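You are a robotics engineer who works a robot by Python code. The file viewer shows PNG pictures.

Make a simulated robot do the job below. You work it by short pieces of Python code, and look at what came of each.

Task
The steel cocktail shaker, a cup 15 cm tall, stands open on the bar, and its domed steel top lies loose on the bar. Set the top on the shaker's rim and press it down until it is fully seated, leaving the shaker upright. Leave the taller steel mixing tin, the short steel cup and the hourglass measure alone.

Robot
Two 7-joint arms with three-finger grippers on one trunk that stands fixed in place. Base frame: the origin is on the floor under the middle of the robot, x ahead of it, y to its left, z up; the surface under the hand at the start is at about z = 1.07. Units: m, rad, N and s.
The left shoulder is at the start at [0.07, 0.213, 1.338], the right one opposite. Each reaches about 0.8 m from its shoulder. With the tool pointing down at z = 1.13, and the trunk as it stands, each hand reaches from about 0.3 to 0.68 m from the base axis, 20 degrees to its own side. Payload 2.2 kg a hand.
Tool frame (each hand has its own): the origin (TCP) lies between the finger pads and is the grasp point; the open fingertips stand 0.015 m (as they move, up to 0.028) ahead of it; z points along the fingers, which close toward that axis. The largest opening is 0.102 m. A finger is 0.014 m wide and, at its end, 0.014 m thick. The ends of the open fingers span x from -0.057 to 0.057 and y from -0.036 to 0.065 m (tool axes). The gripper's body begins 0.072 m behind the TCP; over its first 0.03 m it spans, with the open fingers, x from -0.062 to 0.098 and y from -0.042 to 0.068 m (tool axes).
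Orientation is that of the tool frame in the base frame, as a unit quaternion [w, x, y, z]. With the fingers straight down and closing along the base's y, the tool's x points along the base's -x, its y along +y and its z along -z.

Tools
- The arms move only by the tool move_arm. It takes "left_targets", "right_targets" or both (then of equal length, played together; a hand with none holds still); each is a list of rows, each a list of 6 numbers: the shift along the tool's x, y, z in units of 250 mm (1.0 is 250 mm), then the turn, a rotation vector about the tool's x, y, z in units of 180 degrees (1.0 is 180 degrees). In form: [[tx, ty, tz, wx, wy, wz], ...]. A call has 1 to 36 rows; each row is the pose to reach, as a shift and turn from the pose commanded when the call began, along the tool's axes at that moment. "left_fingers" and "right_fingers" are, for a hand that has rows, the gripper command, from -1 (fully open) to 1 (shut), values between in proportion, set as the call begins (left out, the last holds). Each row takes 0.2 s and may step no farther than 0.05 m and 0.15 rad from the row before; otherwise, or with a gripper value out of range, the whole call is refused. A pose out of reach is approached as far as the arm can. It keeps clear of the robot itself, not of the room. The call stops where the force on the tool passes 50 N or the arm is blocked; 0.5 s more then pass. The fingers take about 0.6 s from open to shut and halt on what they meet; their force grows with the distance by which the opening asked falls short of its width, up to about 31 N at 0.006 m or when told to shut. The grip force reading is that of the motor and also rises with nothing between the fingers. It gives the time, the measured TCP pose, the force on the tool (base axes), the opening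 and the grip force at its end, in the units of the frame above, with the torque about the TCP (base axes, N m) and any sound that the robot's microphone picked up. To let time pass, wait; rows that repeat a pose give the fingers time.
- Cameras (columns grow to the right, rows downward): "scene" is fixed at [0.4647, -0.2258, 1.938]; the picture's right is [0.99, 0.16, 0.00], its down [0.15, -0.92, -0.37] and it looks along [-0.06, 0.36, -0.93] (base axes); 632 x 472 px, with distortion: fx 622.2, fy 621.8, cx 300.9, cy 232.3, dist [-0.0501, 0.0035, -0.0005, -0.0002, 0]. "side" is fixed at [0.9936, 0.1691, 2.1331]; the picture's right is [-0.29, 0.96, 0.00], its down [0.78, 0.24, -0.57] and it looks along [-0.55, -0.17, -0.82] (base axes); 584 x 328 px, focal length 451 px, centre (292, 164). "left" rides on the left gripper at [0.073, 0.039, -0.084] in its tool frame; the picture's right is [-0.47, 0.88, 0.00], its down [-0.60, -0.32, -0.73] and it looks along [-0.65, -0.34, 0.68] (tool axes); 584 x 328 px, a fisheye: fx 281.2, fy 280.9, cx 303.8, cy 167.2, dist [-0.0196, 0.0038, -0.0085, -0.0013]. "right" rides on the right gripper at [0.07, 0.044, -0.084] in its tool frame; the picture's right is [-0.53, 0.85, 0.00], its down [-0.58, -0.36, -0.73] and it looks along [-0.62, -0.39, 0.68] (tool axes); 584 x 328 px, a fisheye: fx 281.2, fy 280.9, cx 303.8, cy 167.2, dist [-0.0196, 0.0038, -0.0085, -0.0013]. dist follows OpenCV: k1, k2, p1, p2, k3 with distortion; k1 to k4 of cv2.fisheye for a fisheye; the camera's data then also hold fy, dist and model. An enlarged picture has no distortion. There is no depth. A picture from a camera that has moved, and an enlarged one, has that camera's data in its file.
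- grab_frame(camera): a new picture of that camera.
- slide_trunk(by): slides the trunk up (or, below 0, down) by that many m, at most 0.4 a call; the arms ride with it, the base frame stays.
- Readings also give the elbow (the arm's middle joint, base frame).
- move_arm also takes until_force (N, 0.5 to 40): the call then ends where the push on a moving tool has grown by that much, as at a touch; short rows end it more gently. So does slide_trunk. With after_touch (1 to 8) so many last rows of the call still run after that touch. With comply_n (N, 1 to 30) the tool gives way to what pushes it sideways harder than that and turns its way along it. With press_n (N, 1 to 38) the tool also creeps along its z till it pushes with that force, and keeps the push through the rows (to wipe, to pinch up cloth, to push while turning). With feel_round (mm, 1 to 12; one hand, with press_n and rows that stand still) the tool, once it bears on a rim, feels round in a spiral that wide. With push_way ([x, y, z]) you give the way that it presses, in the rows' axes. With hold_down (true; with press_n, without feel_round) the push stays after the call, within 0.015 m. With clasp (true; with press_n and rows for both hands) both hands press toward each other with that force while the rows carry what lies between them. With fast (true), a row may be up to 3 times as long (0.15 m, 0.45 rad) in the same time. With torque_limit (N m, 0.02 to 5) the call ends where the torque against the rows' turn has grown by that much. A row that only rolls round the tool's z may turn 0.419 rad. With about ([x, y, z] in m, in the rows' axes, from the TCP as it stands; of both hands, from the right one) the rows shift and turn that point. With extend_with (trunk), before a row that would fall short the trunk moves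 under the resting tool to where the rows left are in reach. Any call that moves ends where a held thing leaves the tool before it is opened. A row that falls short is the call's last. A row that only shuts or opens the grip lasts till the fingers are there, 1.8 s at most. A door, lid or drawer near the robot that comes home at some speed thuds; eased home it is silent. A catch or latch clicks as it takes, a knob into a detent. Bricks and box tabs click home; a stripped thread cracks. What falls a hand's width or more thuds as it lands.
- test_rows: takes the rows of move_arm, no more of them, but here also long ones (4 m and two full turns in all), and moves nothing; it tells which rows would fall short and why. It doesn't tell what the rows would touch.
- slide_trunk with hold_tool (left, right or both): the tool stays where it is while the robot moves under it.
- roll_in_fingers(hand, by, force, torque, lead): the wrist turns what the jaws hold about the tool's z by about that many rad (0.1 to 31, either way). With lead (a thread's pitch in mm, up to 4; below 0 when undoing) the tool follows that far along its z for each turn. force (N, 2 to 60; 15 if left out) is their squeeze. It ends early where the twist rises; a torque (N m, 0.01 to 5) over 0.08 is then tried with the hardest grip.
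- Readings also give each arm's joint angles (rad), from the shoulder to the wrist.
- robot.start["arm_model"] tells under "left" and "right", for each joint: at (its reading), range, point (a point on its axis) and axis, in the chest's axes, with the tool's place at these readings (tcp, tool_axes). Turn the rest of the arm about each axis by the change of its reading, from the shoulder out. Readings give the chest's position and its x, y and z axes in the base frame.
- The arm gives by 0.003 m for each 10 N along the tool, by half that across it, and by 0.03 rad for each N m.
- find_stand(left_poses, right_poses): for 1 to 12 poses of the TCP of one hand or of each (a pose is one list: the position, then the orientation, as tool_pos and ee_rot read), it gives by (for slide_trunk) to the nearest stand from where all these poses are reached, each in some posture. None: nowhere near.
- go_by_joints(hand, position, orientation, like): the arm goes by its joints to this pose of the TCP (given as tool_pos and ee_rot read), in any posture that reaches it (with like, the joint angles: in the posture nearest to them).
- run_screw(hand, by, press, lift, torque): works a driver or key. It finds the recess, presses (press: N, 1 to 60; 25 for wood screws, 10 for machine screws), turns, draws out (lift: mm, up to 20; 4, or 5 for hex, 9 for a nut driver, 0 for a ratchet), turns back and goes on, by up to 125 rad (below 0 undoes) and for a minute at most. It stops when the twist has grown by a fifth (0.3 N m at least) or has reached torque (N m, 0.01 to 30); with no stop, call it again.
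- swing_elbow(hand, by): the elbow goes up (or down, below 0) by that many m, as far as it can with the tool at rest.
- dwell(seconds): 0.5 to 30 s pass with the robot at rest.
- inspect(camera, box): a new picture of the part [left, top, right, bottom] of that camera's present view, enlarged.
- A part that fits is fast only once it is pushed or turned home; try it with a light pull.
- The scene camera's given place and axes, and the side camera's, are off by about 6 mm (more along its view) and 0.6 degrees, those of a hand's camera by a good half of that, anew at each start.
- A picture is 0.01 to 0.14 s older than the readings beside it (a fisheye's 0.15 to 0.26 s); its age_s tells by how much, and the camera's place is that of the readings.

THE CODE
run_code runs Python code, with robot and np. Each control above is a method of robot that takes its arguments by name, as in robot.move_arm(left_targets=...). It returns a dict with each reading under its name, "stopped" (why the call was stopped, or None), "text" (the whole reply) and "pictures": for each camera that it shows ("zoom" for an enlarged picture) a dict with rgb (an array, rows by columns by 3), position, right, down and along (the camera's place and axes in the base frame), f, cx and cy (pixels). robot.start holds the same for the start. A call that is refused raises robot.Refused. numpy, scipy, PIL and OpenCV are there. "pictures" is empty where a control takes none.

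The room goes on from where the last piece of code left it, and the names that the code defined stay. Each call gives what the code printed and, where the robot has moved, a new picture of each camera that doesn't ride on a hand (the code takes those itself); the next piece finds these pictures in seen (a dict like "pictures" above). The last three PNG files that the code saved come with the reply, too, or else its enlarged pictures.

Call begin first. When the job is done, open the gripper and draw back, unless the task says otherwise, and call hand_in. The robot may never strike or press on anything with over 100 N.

Request:
begin()

```text
The code runs in /workdir/runs/start0.
time: 0.0
left_tool_pos: [0.3888, 0.1408, 1.3919]
left_ee_rot: [0.0, -0.001, 1.0, -0.001]
left_force: [0.5, -0.4, 0.6]
left_wrist_torque: [0.01, -0.03, -0.01]
left_grip_width: 0.1001
left_grip_force: 0.1
left_joint angles: [2.358, 0.637, -1.691, 1.716, 2.255, -1.82, 1.129]
left_elbow: [0.2551, 0.3678, 1.5212]
right_tool_pos: [0.3655, -0.1927, 1.3374]
right_ee_rot: [0.0, 0.001, 1.0, 0.0]
right_force: [-0.6, -0.4, 0.3]
right_wrist_torque: [0.01, 0.01, -0.02]
right_grip_width: 0.0997
right_grip_force: 0.0
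right_joint angles: [1.943, 0.862, -1.253, 1.99, -1.066, 1.991, -1.864]
right_elbow: [0.2665, -0.4258, 1.4297]
trunk travel left (down, up): [-0.875, 0.065]
chest position: [0.0002, 0.0009, 1.3383]
chest axes: [[1.0, 0.0, 0.0], [0.0, 1.0, 0.0], [0.0, 0.0, 1.0]]
at 0 s; pictures: scene, side
```

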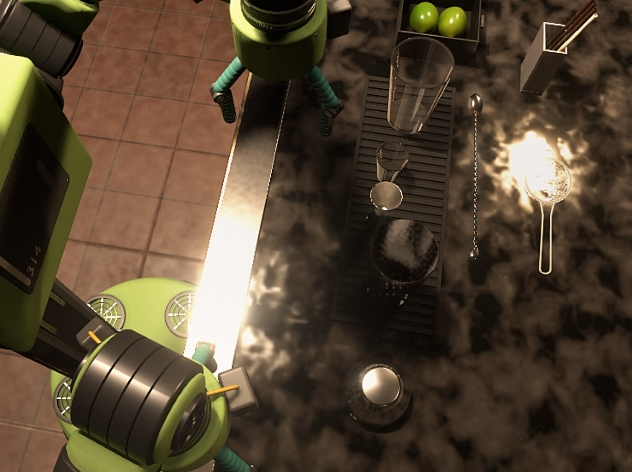

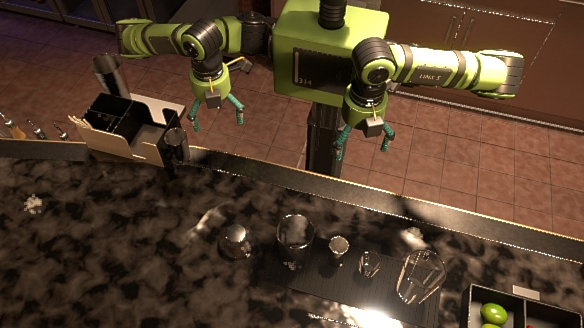

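```python
from PIL import Image
import cv2
def sv(p,n,gam=0.7):
    a=p['rgb'] if isinstance(p,dict) else p
    a=(255*(a/255.)**gam).astype(np.uint8)
    Image.fromarray(a).save(n)
r=robot.inspect(camera='scene',box=[300,170,500,450]); sv(r['pictures']['zoom'],'a.png'); print({k:v for k,v in r['pictures']['zoom'].items() if k!='rgb'}, r['pictures']['zoom']['rgb'].shape)
r=robot.inspect(camera='side',box=[190,180,460,328]); sv(r['pictures']['zoom'],'b.png')
r=robot.inspect(camera='side',box=[0,30,270,250]); sv(r['pictures']['zoom'],'c.png')
print(robot.start.keys()); print(robot.start['arm_model'])
```

```text
{'position': array([ 0.4647, -0.2258,  1.938 ]), 'right': array([0.9864, 0.1645, 0.    ]), 'down': array([ 0.1531, -0.9178, -0.3663]), 'along': array([-0.0603,  0.3613, -0.9305]), 'f': 1038.2, 'cx': 148.5, 'cy': 104.4, 'age_s': 0.047} (472, 632, 3)
dict_keys(['stopped', 'text', 'time', 'left_tool_pos', 'left_ee_rot', 'left_force', 'left_wrist_torque', 'left_grip_width', 'left_grip_force', 'left_joint angles', 'left_elbow', 'right_tool_pos', 'right_ee_rot', 'right_force', 'right_wrist_torque', 'right_grip_width', 'right_grip_force', 'right_joint angles', 'right_elbow', 'trunk travel left (down, up)', 'chest position', 'chest axes', 'pictures', 'arm_model'])
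{'left': {'at': [2.35794, 0.63774, -1.69105, 1.71548, 2.25497, -1.82055, 1.12905], 'range': [[-1.15192, 2.96706], [-0.40143, 2.56563], [-2.56563, 2.56563], [0.03491, 2.51327], [-2.86234, 2.86234], [-2.00713, 2.00713], [-3.00197, 3.00197]], 'point': [[0.07, 0.1462, 0.0], [0.07, 0.2133, 0.0], [0.1213, 0.2671, 0.0515], [0.2555, 0.3699, 0.1812], [0.3107, 0.3056, 0.2209], [0.3893, 0.1399, 0.268], [0.3893, 0.1398, 0.213]], 'axis': [[0.0, -1.0, 0.0], [-0.7083, 0.0, 0.7059], [-0.5671, -0.5954, -0.5691], [0.6527, 0.0964, -0.7514], [-0.4153, 0.8751, -0.2484], [-0.9036, -0.4284, 0.0013], [0.0006, 0.0017, 1.0]], 'slides': [False, False, False, False, False, False, False], 'tcp': [0.3892, 0.1396, 0.0545], 'tool_axes': [[-1.0, -0.001, 0.0006], [-0.001, 1.0, -0.0017], [-0.0006, -0.0017, -1.0]]}, 'right': {'at': [1.94308, 0.86254, -1.25245, 1.98898, -1.06622, 1.99212, -1.86366], 'range': [[-1.15192, 2.96706], [-0.40143, 2.56563], [-2.56563, 2.56563], [0.03491, 2.51327], [-2.86234, 2.86234], [-2.00713, 2.00713], [-3.00197, 3.00197]], 'point': [[0.07, -0.1462, 0.0], [0.07, -0.2133, 0.0], [0.1248, -0.282, 0.0214], [0.2688, -0.4246, 0.0873], [0.3147, -0.3595, 0.1365], [0.3647, -0.1943, 0.2141], [0.3647, -0.1942, 0.1591]], 'axis': [[0.0, -1.0, 0.0], [0.3638, 0.0, -0.9315], [0.606, -0.7595, 0.2367], [-0.5669, -0.2036, 0.7982], [0.2639, 0.873, 0.4101], [-0.9572, 0.2895, -0.0004], [0.0007, 0.001, -1.0]], 'slides': [False, False, False, False, False, False, False], 'tcp': [0.3648, -0.194, 0.0006], 'tool_axes': [[-1.0, 0.0009, -0.0007], [0.0009, 1.0, 0.001], [0.0007, 0.001, -1.0]]}}
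at 0 s; pictures: a.png, b.png, c.png
```

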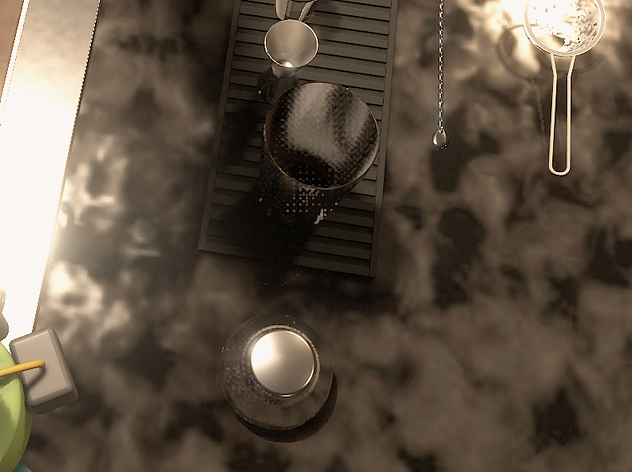

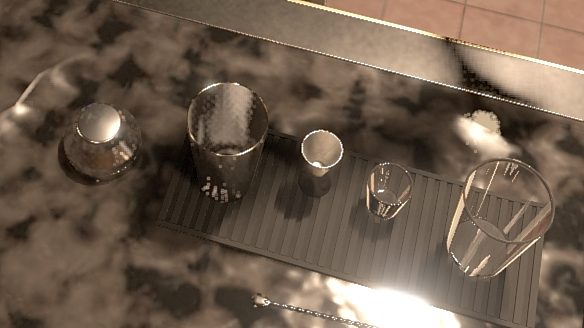

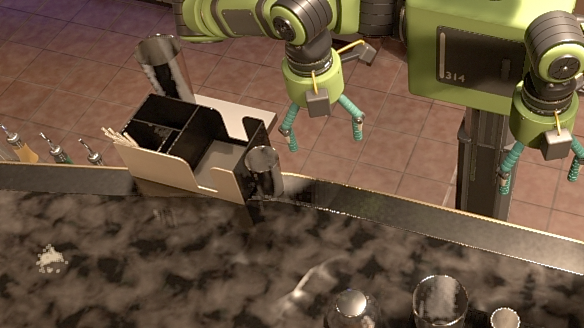

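```python
from scipy.spatial.transform import Rotation as Rot
def ray(p,u,v):
    d=p.get('dist')
    fx=p['f']; fy=p.get('fy',fx)
    if d is not None:
        K=np.array([[fx,0,p['cx']],[0,fy,p['cy']],[0,0,1.]])
        pt=np.array([[[u,v]]],float)
        if 'fish' in str(p.get('model')): x,y=cv2.fisheye.undistortPoints(pt,K,np.array(d,float))[0,0]
        else: x,y=cv2.undistortPoints(pt,K,np.array(d,float))[0,0]
    else: x,y=(u-p['cx'])/fx,(v-p['cy'])/fy
    r=np.array(p['right'])*x+np.array(p['down'])*y+np.array(p['along'])
    return np.array(p['position']),r/np.linalg.norm(r)
def proj(p,P):
    P=np.atleast_2d(P)-np.array(p['position'])
    C=np.stack([P@np.array(p['right']),P@np.array(p['down']),P@np.array(p['along'])],1)
    d=p.get('dist'); fx=p['f']; fy=p.get('fy',fx)
    K=np.array([[fx,0,p['cx']],[0,fy,p['cy']],[0,0,1.]])
    if d is not None:
        if 'fish' in str(p.get('model')): return cv2.fisheye.projectPoints(C[:,None,:].copy(),np.zeros(3),np.zeros(3),K,np.array(d,float))[0][:,0]
        return cv2.projectPoints(C,np.zeros(3),np.zeros(3),K,np.array(d,float))[0][:,0]
    return np.stack([C[:,0]/C[:,2]*fx+p['cx'],C[:,1]/C[:,2]*fy+p['cy']],1)
def tri(rs):
    A=np.zeros((3,3));b=np.zeros(3)
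    for o,d in rs:
        M=np.eye(3)-np.outer(d,d);A+=M;b+=M@o
    P=np.linalg.solve(A,b)
    return P,[np.linalg.norm(np.cross(P-o,d)) for o,d in rs]
def atz(p,u,v,z):
    o,d=ray(p,u,v); return o+d*(z-o[2])/d[2]
S=robot.start['pictures']
print({k:v for k,v in S['scene'].items() if k!='rgb'})
za=robot.inspect(camera='scene',box=[300,170,500,450])['pictures']['zoom']
zb=robot.inspect(camera='side',box=[190,180,460,328])['pictures']['zoom']
print('rim',tri([ray(za,322,135),ray(zb,228,119)]))
print('cap',tri([ray(za,282,361),ray(zb,98,123)]))
print('jig',tri([ray(za,291,43),ray(zb,322,149)]))
P,_=tri([ray(za,322,135),ray(zb,228,119)])
print(atz(za,264,135,P[2]),atz(za,380,135,P[2]))
z1=robot.inspect(camera='scene',box=[340,200,460,320])['pictures']['zoom']; sv(z1,'a.png')
z2=robot.inspect(camera='scene',box=[330,345,430,445])['pictures']['zoom']; sv(z2,'b.png')
z3=robot.inspect(camera='side',box=[205,205,325,280])['pictures']['zoom']; sv(z3,'c.png')
```

```text
{'position': array([ 0.4647, -0.2258,  1.938 ]), 'right': array([0.9864, 0.1645, 0.    ]), 'down': array([ 0.1531, -0.9178, -0.3663]), 'along': array([-0.0603,  0.3613, -0.9305]), 'f': 622.2, 'cx': 300.9, 'cy': 232.3, 'fy': 621.8, 'dist': array([-0.0501,  0.0035, -0.0005, -0.0002,  0.    ]), 'model': 'radial', 'age_s': 0.047}
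rim (array([0.55115781, 0.04731315, 1.21722021]), [np.float64(0.0047575472633978), np.float64(0.004757547263397898)])
cap (array([ 0.55211904, -0.10585937,  1.11964605]), [np.float64(0.006072385855062499), np.float64(0.00607238585506257)])
jig (array([0.52509823, 0.14739003, 1.15434777]), [np.float64(0.005487854713595436), np.float64(0.005487854713595572)])
[0.50601097 0.04415796 1.21722021] [0.59040394 0.05823201 1.21722021]
at 0 s; pictures: a.png, b.png, c.png
```

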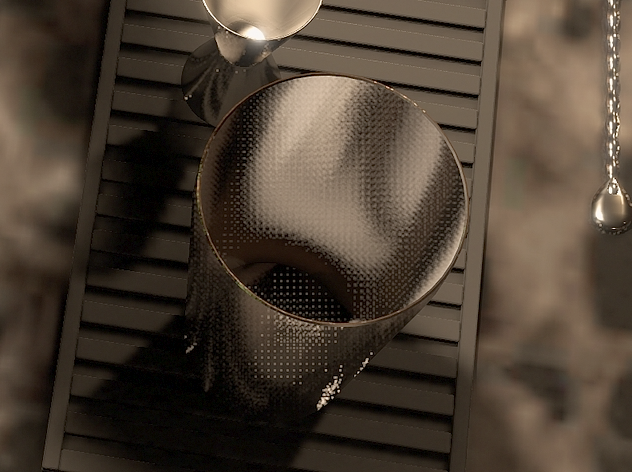

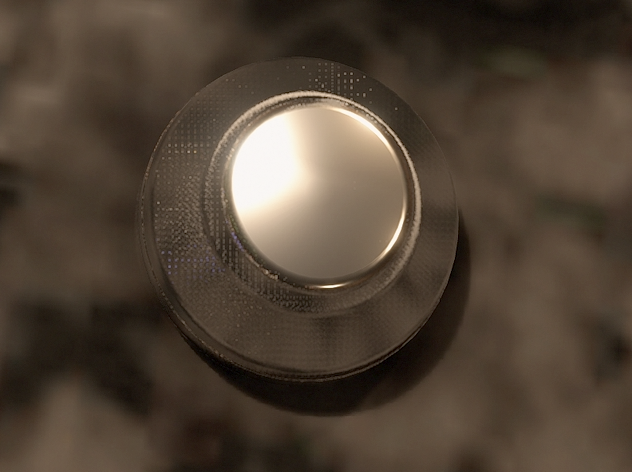

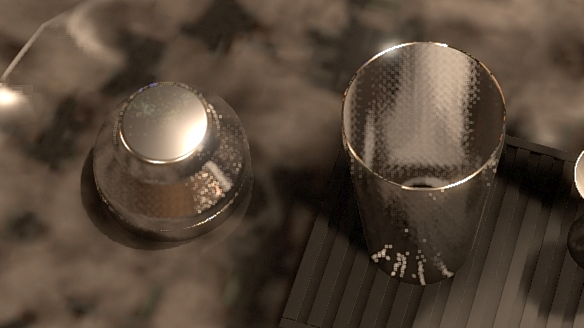

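```python
pr=robot.grab_frame(camera='right')['pictures']['right']; pl=robot.grab_frame(camera='left')['pictures']['left']
def big(p,n,s=2,gam=0.7):
    a=cv2.resize(p['rgb'],None,fx=s,fy=s,interpolation=cv2.INTER_CUBIC); sv(a,n,gam)
big(pr,'a.png');big(pl,'b.png')
print({k:v for k,v in pr.items() if k!='rgb'})
```

```text
{'position': array([ 0.2949, -0.149 ,  1.4229]), 'right': array([5.348e-01, 8.449e-01, 6.000e-04]), 'down': array([ 0.5762, -0.3652,  0.7311]), 'along': array([ 0.618 , -0.3908, -0.6822]), 'f': 281.2, 'cx': 303.8, 'cy': 167.2, 'fy': 280.9, 'dist': array([-0.0196,  0.0038, -0.0085, -0.0013]), 'model': 'fisheye', 'age_s': 0.247}
at 0 s; pictures: a.png, b.png
```

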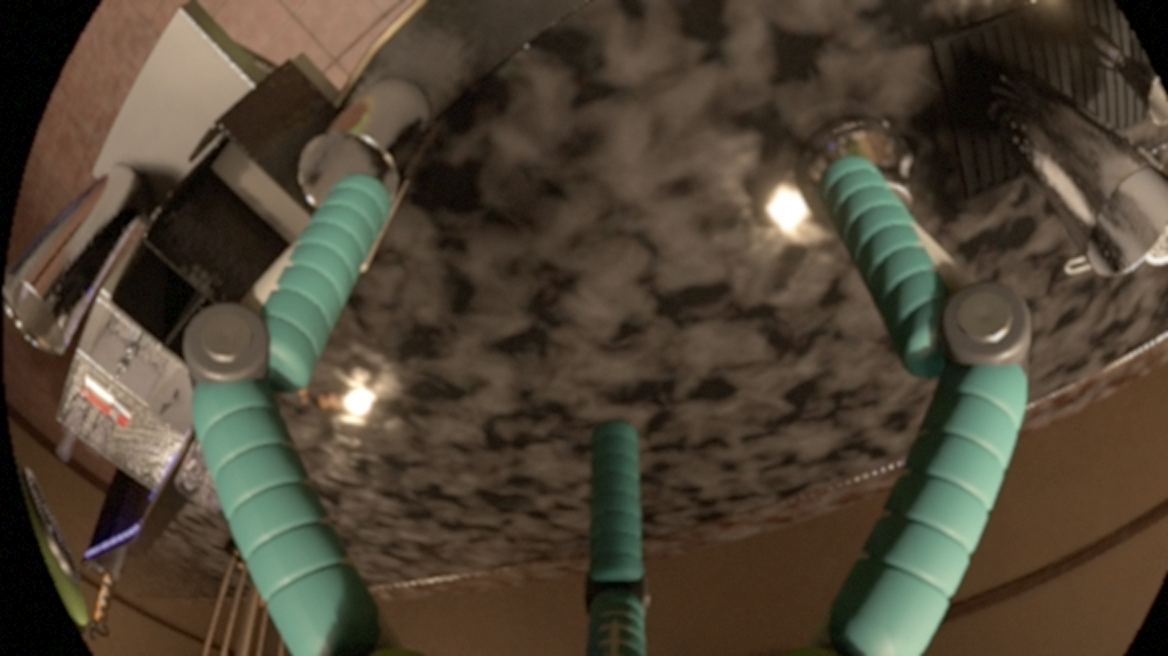

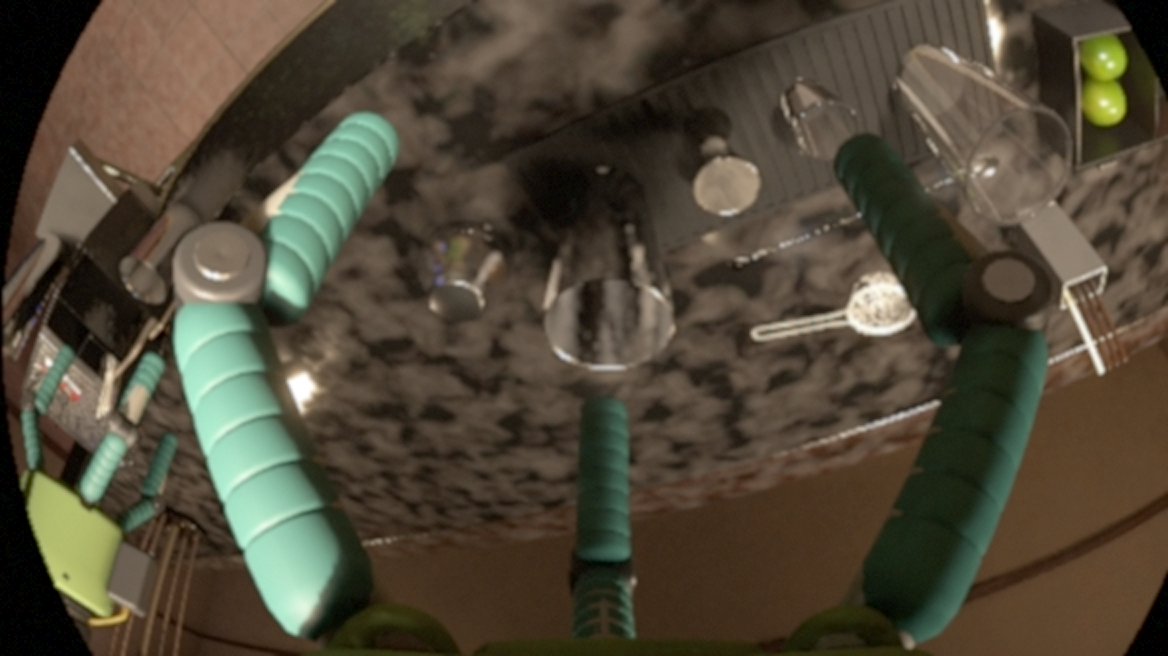

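```python
st=dict(robot.start)
def q2R(q): return Rot.from_quat([q[1],q[2],q[3],q[0]])
def R2q(R): x,y,z,w=R.as_quat(); return [w,x,y,z]
RD=q2R([0,0,1,0])
def Rz(d): return Rot.from_euler('z',d,degrees=True)
def upd(r):
    for k,v in r.items():
        if k not in('pictures','text'): st[k]=v
    return r
def pose(h): return np.array(st[h+'_tool_pos']),q2R(st[h+'_ee_rot'])
def mkrows(h,p,R=None,step=0.03,astep=0.1,nmin=1):
    p0,R0=pose(h)
    if R is None: R=R0
    t=R0.inv().apply(np.array(p)-p0); w=(R0.inv()*R).as_rotvec()
    n=int(max(nmin,np.ceil(np.linalg.norm(t)/step),np.ceil(np.linalg.norm(w)/astep)))
    return [list(t*k/n/0.25)+list(w*k/n/np.pi) for k in range(1,n+1)]
def show(h):
    p,R=pose(h)
    print(h,'pos',np.round(p,4),'zax',np.round(R.apply([0,0,1]),3),'xax',np.round(R.apply([1,0,0]),3),'F',st[h+'_force'],'T',st[h+'_wrist_torque'],'w',st[h+'_grip_width'],'gf',st[h+'_grip_force'],'stop',st['stopped'])
def mv(h,p,R=None,step=0.03,astep=0.1,nmin=1,fingers=None,hold=0,**kw):
    rows=mkrows(h,p,R,step,astep,nmin); rows+= [rows[-1]]*hold
    a={h+'_targets':rows}
    if fingers is not None: a[h+'_fingers']=fingers
    r=upd(robot.move_arm(**a,**kw)); show(h); return r
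def grab(c): return robot.grab_frame(camera=c)['pictures'][c]
print(robot.test_rows(left_targets=mkrows('left',[0.36,0.27,1.39],RD))['text'])
r=mv('left',[0.36,0.27,1.39],RD)
print(r['text'])
r=mv('right',[0.50,-0.08,1.28],RD)
p1=grab('right'); big(p1,'a.png')
```

```text
every row is in reach
left pos [0.3618 0.2673 1.3911] zax [ 0.    -0.002 -1.   ] xax [-1.  0.  0.] F [1.1, 0.0, -0.6] T [-0.01, -0.01, 0.04] w 0.1001 gf 0.0 stop None
time: 1.7
left_tool_pos: [0.3618, 0.2673, 1.3911]
left_ee_rot: [0.0, 0.0, 1.0, -0.001]
left_force: [1.1, 0.0, -0.6]
left_wrist_torque: [-0.01, -0.01, 0.04]
left_grip_width: 0.1001
left_grip_force: 0.0
left_joint angles: [2.482, 1.002, -1.791, 1.836, 2.206, -1.965, 0.911]
left_elbow: [0.1868, 0.4515, 1.4807]
right_tool_pos: [0.3657, -0.1929, 1.3374]
right_ee_rot: [0.0, 0.001, 1.0, 0.0]
right_force: [0.2, 0.1, -0.2]
right_wrist_torque: [0.01, 0.01, -0.03]
right_grip_width: 0.0997
right_grip_force: 0.3
right_joint angles: [1.944, 0.862, -1.251, 1.988, -1.066, 1.993, -1.864]
right_elbow: [0.2666, -0.4247, 1.4261]
left joints allow a turn about the tool's z of: [3.84, -2.269]
trunk travel left (down, up): [-0.875, 0.065]
chest position: [0.0004, 0.0007, 1.338]
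chest axes: [[1.0, 0.0, -0.0002], [0.0, 1.0, 0.0002], [0.0002, -0.0002, 1.0]]
right pos [ 0.5004 -0.0803  1.2807] zax [ 0.    -0.002 -1.   ] xax [-1.  0.  0.] F [0.1, 0.3, 0.0] T [-0.02, -0.04, 0.01] w 0.0997 gf 0.0 stop None
at 4 s; pictures: scene, side, a.png
```

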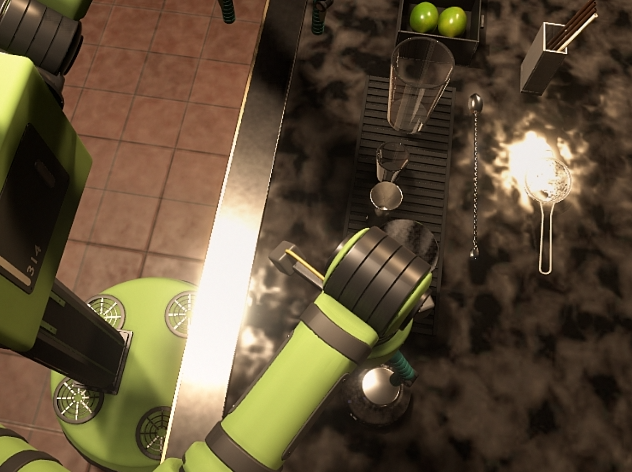

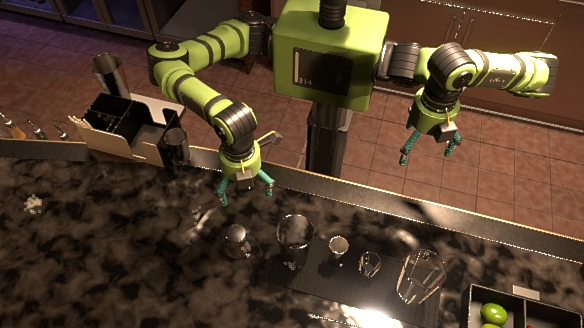

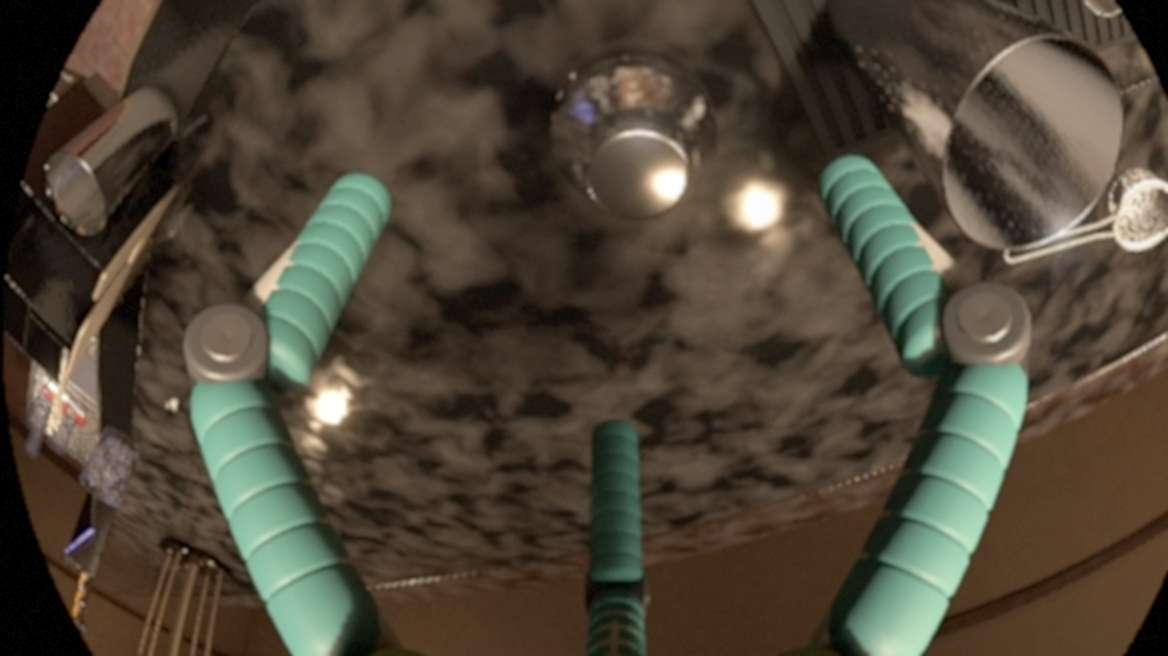

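```python
def zoomat(c,P,half=50,asp=584/328):
    p=grab(c); u,v=proj(p,P)[0]
    H,W=p['rgb'].shape[:2]
    hw=half*asp
    box=[int(max(0,u-hw)),int(max(0,v-half)),int(min(W,u+hw)),int(min(H,v+half))]
    return robot.inspect(camera=c,box=box)['pictures']['zoom']
T0=np.array([0.552,-0.106,1.11]); C0=np.array([0.551,0.047,1.22])
zt=[];zc=[]
zt.append(zoomat('right',T0,50)); 
mv('right',[0.47,-0.05,1.20],RD)
zt.append(zoomat('right',T0,55));
mv('right',[0.42,-0.03,1.14],RD)
zt.append(zoomat('right',T0,55));
for z,n in zip(zt,'abc'): big(z,n+'.png')
for z in zt: print({k:v for k,v in z.items() if k!='rgb'})
```

```text
right pos [ 0.4689 -0.0506  1.1998] zax [ 0.002 -0.002 -1.   ] xax [-1.    -0.    -0.002] F [0.5, -0.3, 0.5] T [0.01, -0.02, -0.02] w 0.0997 gf 0.1 stop None
right pos [ 0.42   -0.0277  1.1405] zax [ 0.002 -0.002 -1.   ] xax [-1.     0.002 -0.002] F [0.0, -0.1, 0.4] T [-0.01, -0.02, -0.04] w 0.0997 gf 0.0 stop None
{'position': array([ 0.4312, -0.0365,  1.3649]), 'right': array([ 5.357e-01,  8.444e-01, -8.000e-04]), 'down': array([ 0.5771, -0.3655,  0.7303]), 'along': array([ 0.6164, -0.3918, -0.6831]), 'f': 804.8, 'cx': 273.3, 'cy': 581.0, 'age_s': 0.232}
{'position': array([ 0.3997, -0.0054,  1.2838]), 'right': array([5.343e-01, 8.453e-01, 1.000e-04]), 'down': array([ 0.5768, -0.3647,  0.7309]), 'along': array([ 0.6179, -0.3905, -0.6824]), 'f': 788.7, 'cx': 307.5, 'cy': 301.7, 'age_s': 0.253}
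{'position': array([0.3494, 0.0155, 1.2237]), 'right': array([5.354e-01, 8.447e-01, 3.000e-04]), 'down': array([ 0.5741, -0.3641,  0.7334]), 'along': array([ 0.6195, -0.3925, -0.6798]), 'f': 727.1, 'cx': 271.3, 'cy': 48.9, 'age_s': 0.232}
at 6 s; pictures: scene, side, a.png, b.png, c.png
```

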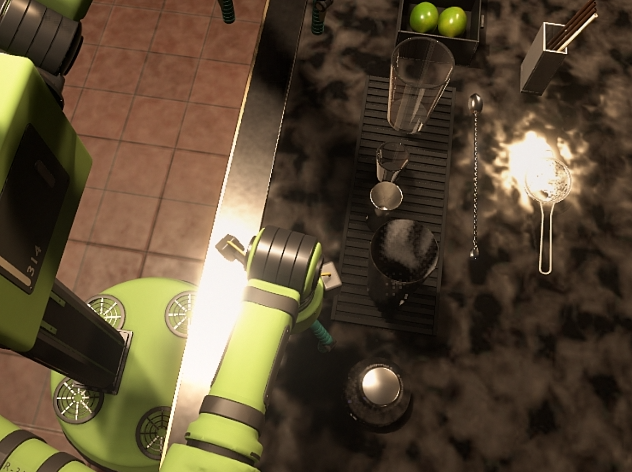

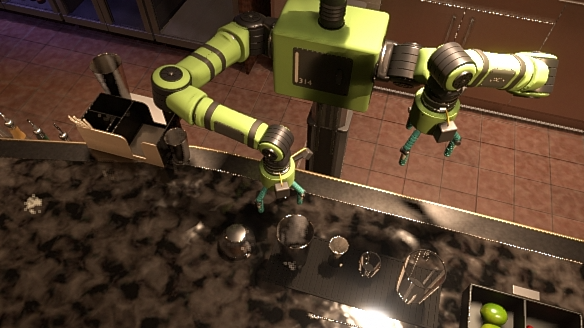

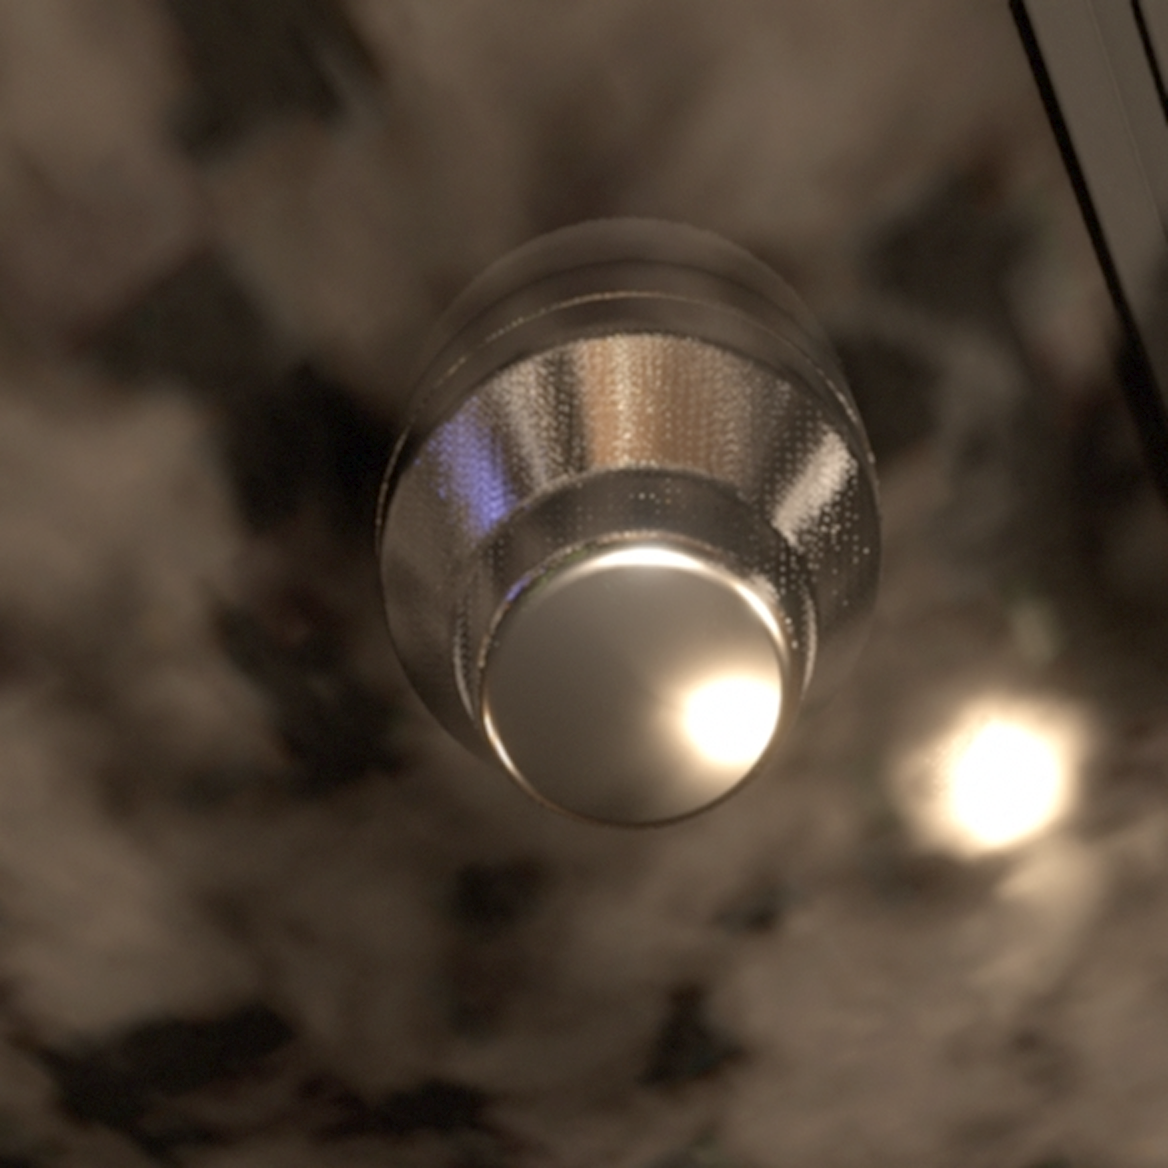

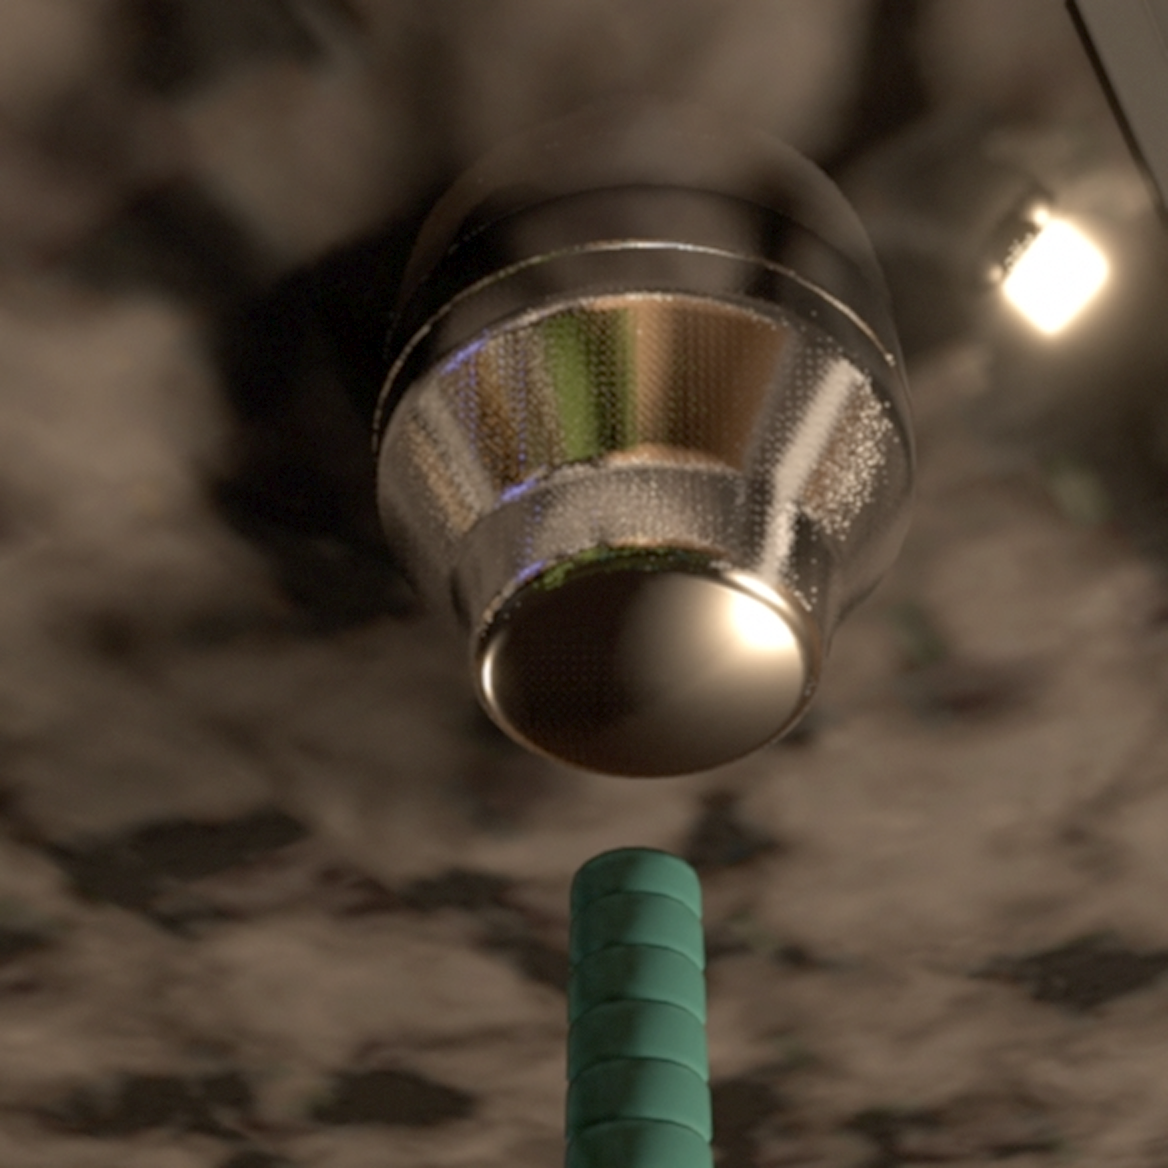

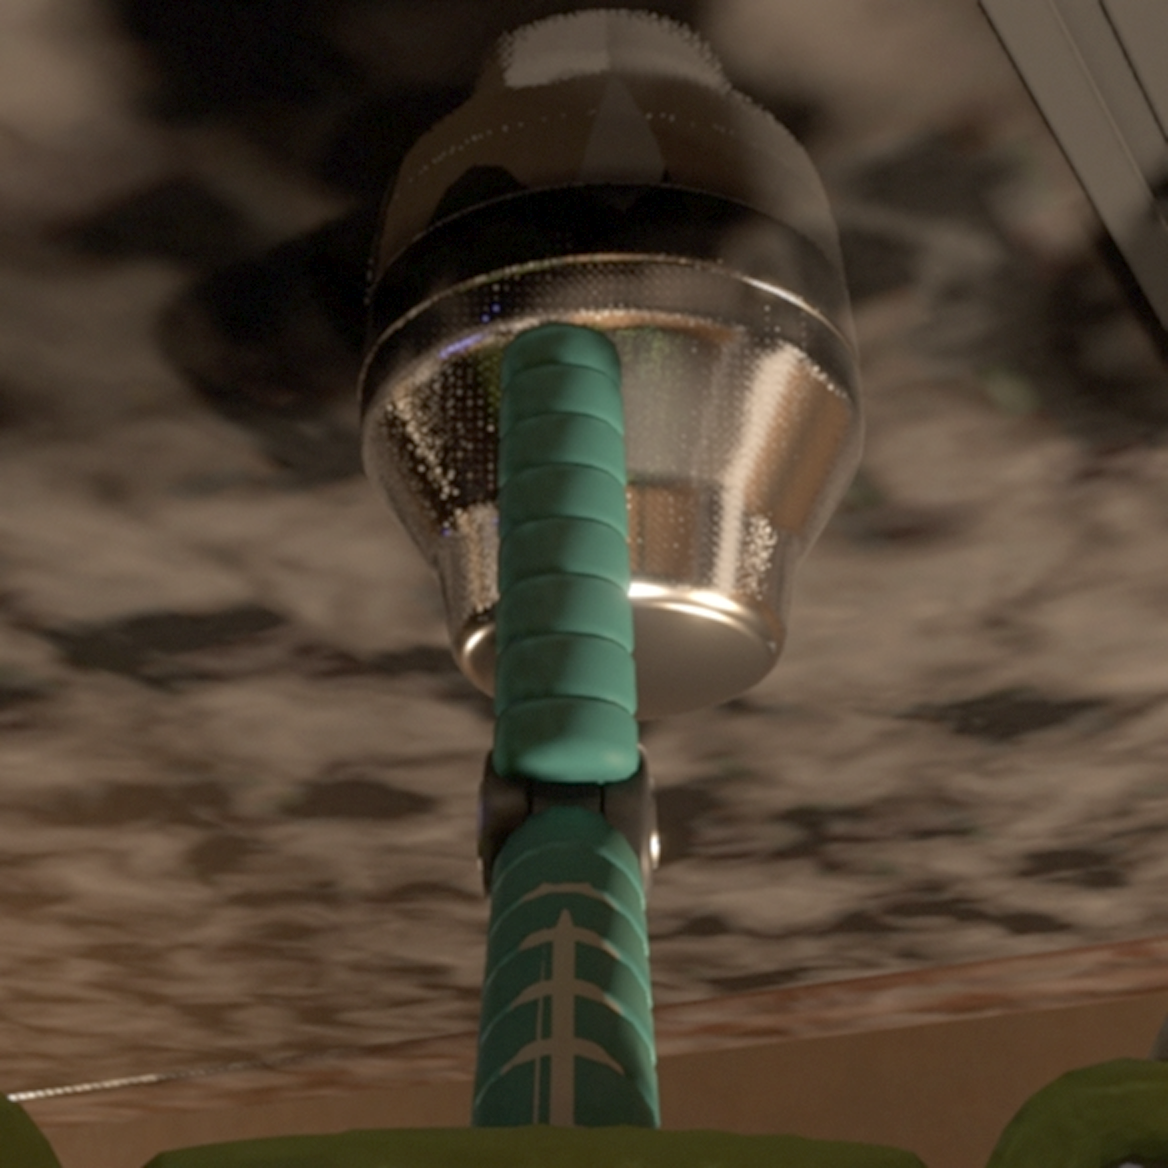

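```python
from scipy.optimize import least_squares
def px(l): return [((u+.5)/2-.5,(v+.5)/2-.5) for u,v in l]
E={'ring':[(0,[(630,293),(520,322),(440,385),(395,460),(378,530),(740,320),(820,375),(855,420),(880,520)]),
           (1,[(640,243),(530,264),(440,318),(390,385),(375,440),(760,260),(840,305),(892,360)]),
           (2,[(620,256),(500,270),(400,322),(365,375),(750,280),(835,330)])],
   'base':[(0,[(630,260),(530,288),(730,285)]),(1,[(650,185),(540,203),(460,240),(760,203),(830,245)]),(2,[(620,184),(490,203),(400,255),(740,203),(830,260)])],
   'cone':[(0,[(630,333),(520,358),(740,355)]),(1,[(640,294),(520,315),(450,360),(780,322)]),(2,[(640,312),(470,340),(790,345)])],
   'neck':[(0,[(640,467),(530,500),(740,495),(460,640),(815,630)]),(1,[(650,463),(530,490),(740,472)]),(2,[(660,483),(470,510)])],
   'top':[(0,[(640,826),(520,783),(484,720),(758,770),(785,690),(645,555),(540,590),(750,595)]),(1,[(650,777),(520,745),(485,680),(770,745),(810,680),(650,565),(760,590)]),(2,[(660,714),(470,650),(690,607),(778,650)])]}
names=list(E)
def res(x):
    o=[]
    for i,n in enumerate(names):
        z,r=x[2+2*i:4+2*i]
        for k,l in E[n]:
            for u,v in px(l):
                P=atz(zt[k],u,v,z); o.append(np.hypot(*(P[:2]-x[:2]))-r)
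    return np.array(o)*1000
s=least_squares(res,[.55,-.106,1.08,.044,1.07,.043,1.09,.04,1.11,.027,1.125,.022])
print(s.x[:2],{n:np.round(s.x[2+2*i:4+2*i],4) for i,n in enumerate(names)},np.std(s.fun))
TOP=s.x.copy()
mv('right',[0.42,-0.03,1.29],RD)
mv('right',[0.46,0.09,1.30],RD)
zc.append(zoomat('right',C0,75))
mv('right',[0.53,0.06,1.33],RD)
zc.append(zoomat('right',C0,75))
mv('right',[0.50,0.0,1.32],Rz(50)*RD)
zc.append(zoomat('right',C0,75))
for z,n in zip(zc,'abc'): big(z,n+'.png')
```

```text
[ 0.55732431 -0.09987885] {'ring': array([1.0811, 0.0458]), 'base': array([1.0655, 0.046 ]), 'cone': array([1.0899, 0.043 ]), 'neck': array([1.1128, 0.0307]), 'top': array([1.1293, 0.0248])} 0.9200585355868589
right pos [ 0.4198 -0.033   1.2895] zax [ 0.002  0.006 -1.   ] xax [-1.     0.    -0.002] F [0.8, -0.3, 0.4] T [0.01, -0.01, -0.01] w 0.0998 gf 0.1 stop None
right pos [0.4596 0.0891 1.3002] zax [-0.002  0.002 -1.   ] xax [-1.     0.002  0.002] F [-0.5, -1.0, -0.8] T [-0.01, 0.03, 0.04] w 0.0997 gf 0.0 stop None
right pos [0.5317 0.0615 1.3296] zax [-0.006 -0.004 -1.   ] xax [-1.    -0.01   0.006] F [-0.3, 0.1, -0.4] T [-0.01, -0.01, -0.01] w 0.0997 gf 0.0 stop None
right pos [4.9870e-01 1.0000e-03 1.3208e+00] zax [ 0.005  0.003 -1.   ] xax [-0.649 -0.761 -0.005] F [-0.2, 0.8, -0.2] T [0.0, -0.01, -0.02] w 0.0997 gf 0.1 stop None
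at 14 s; pictures: scene, side, a.png, b.png, c.png
```

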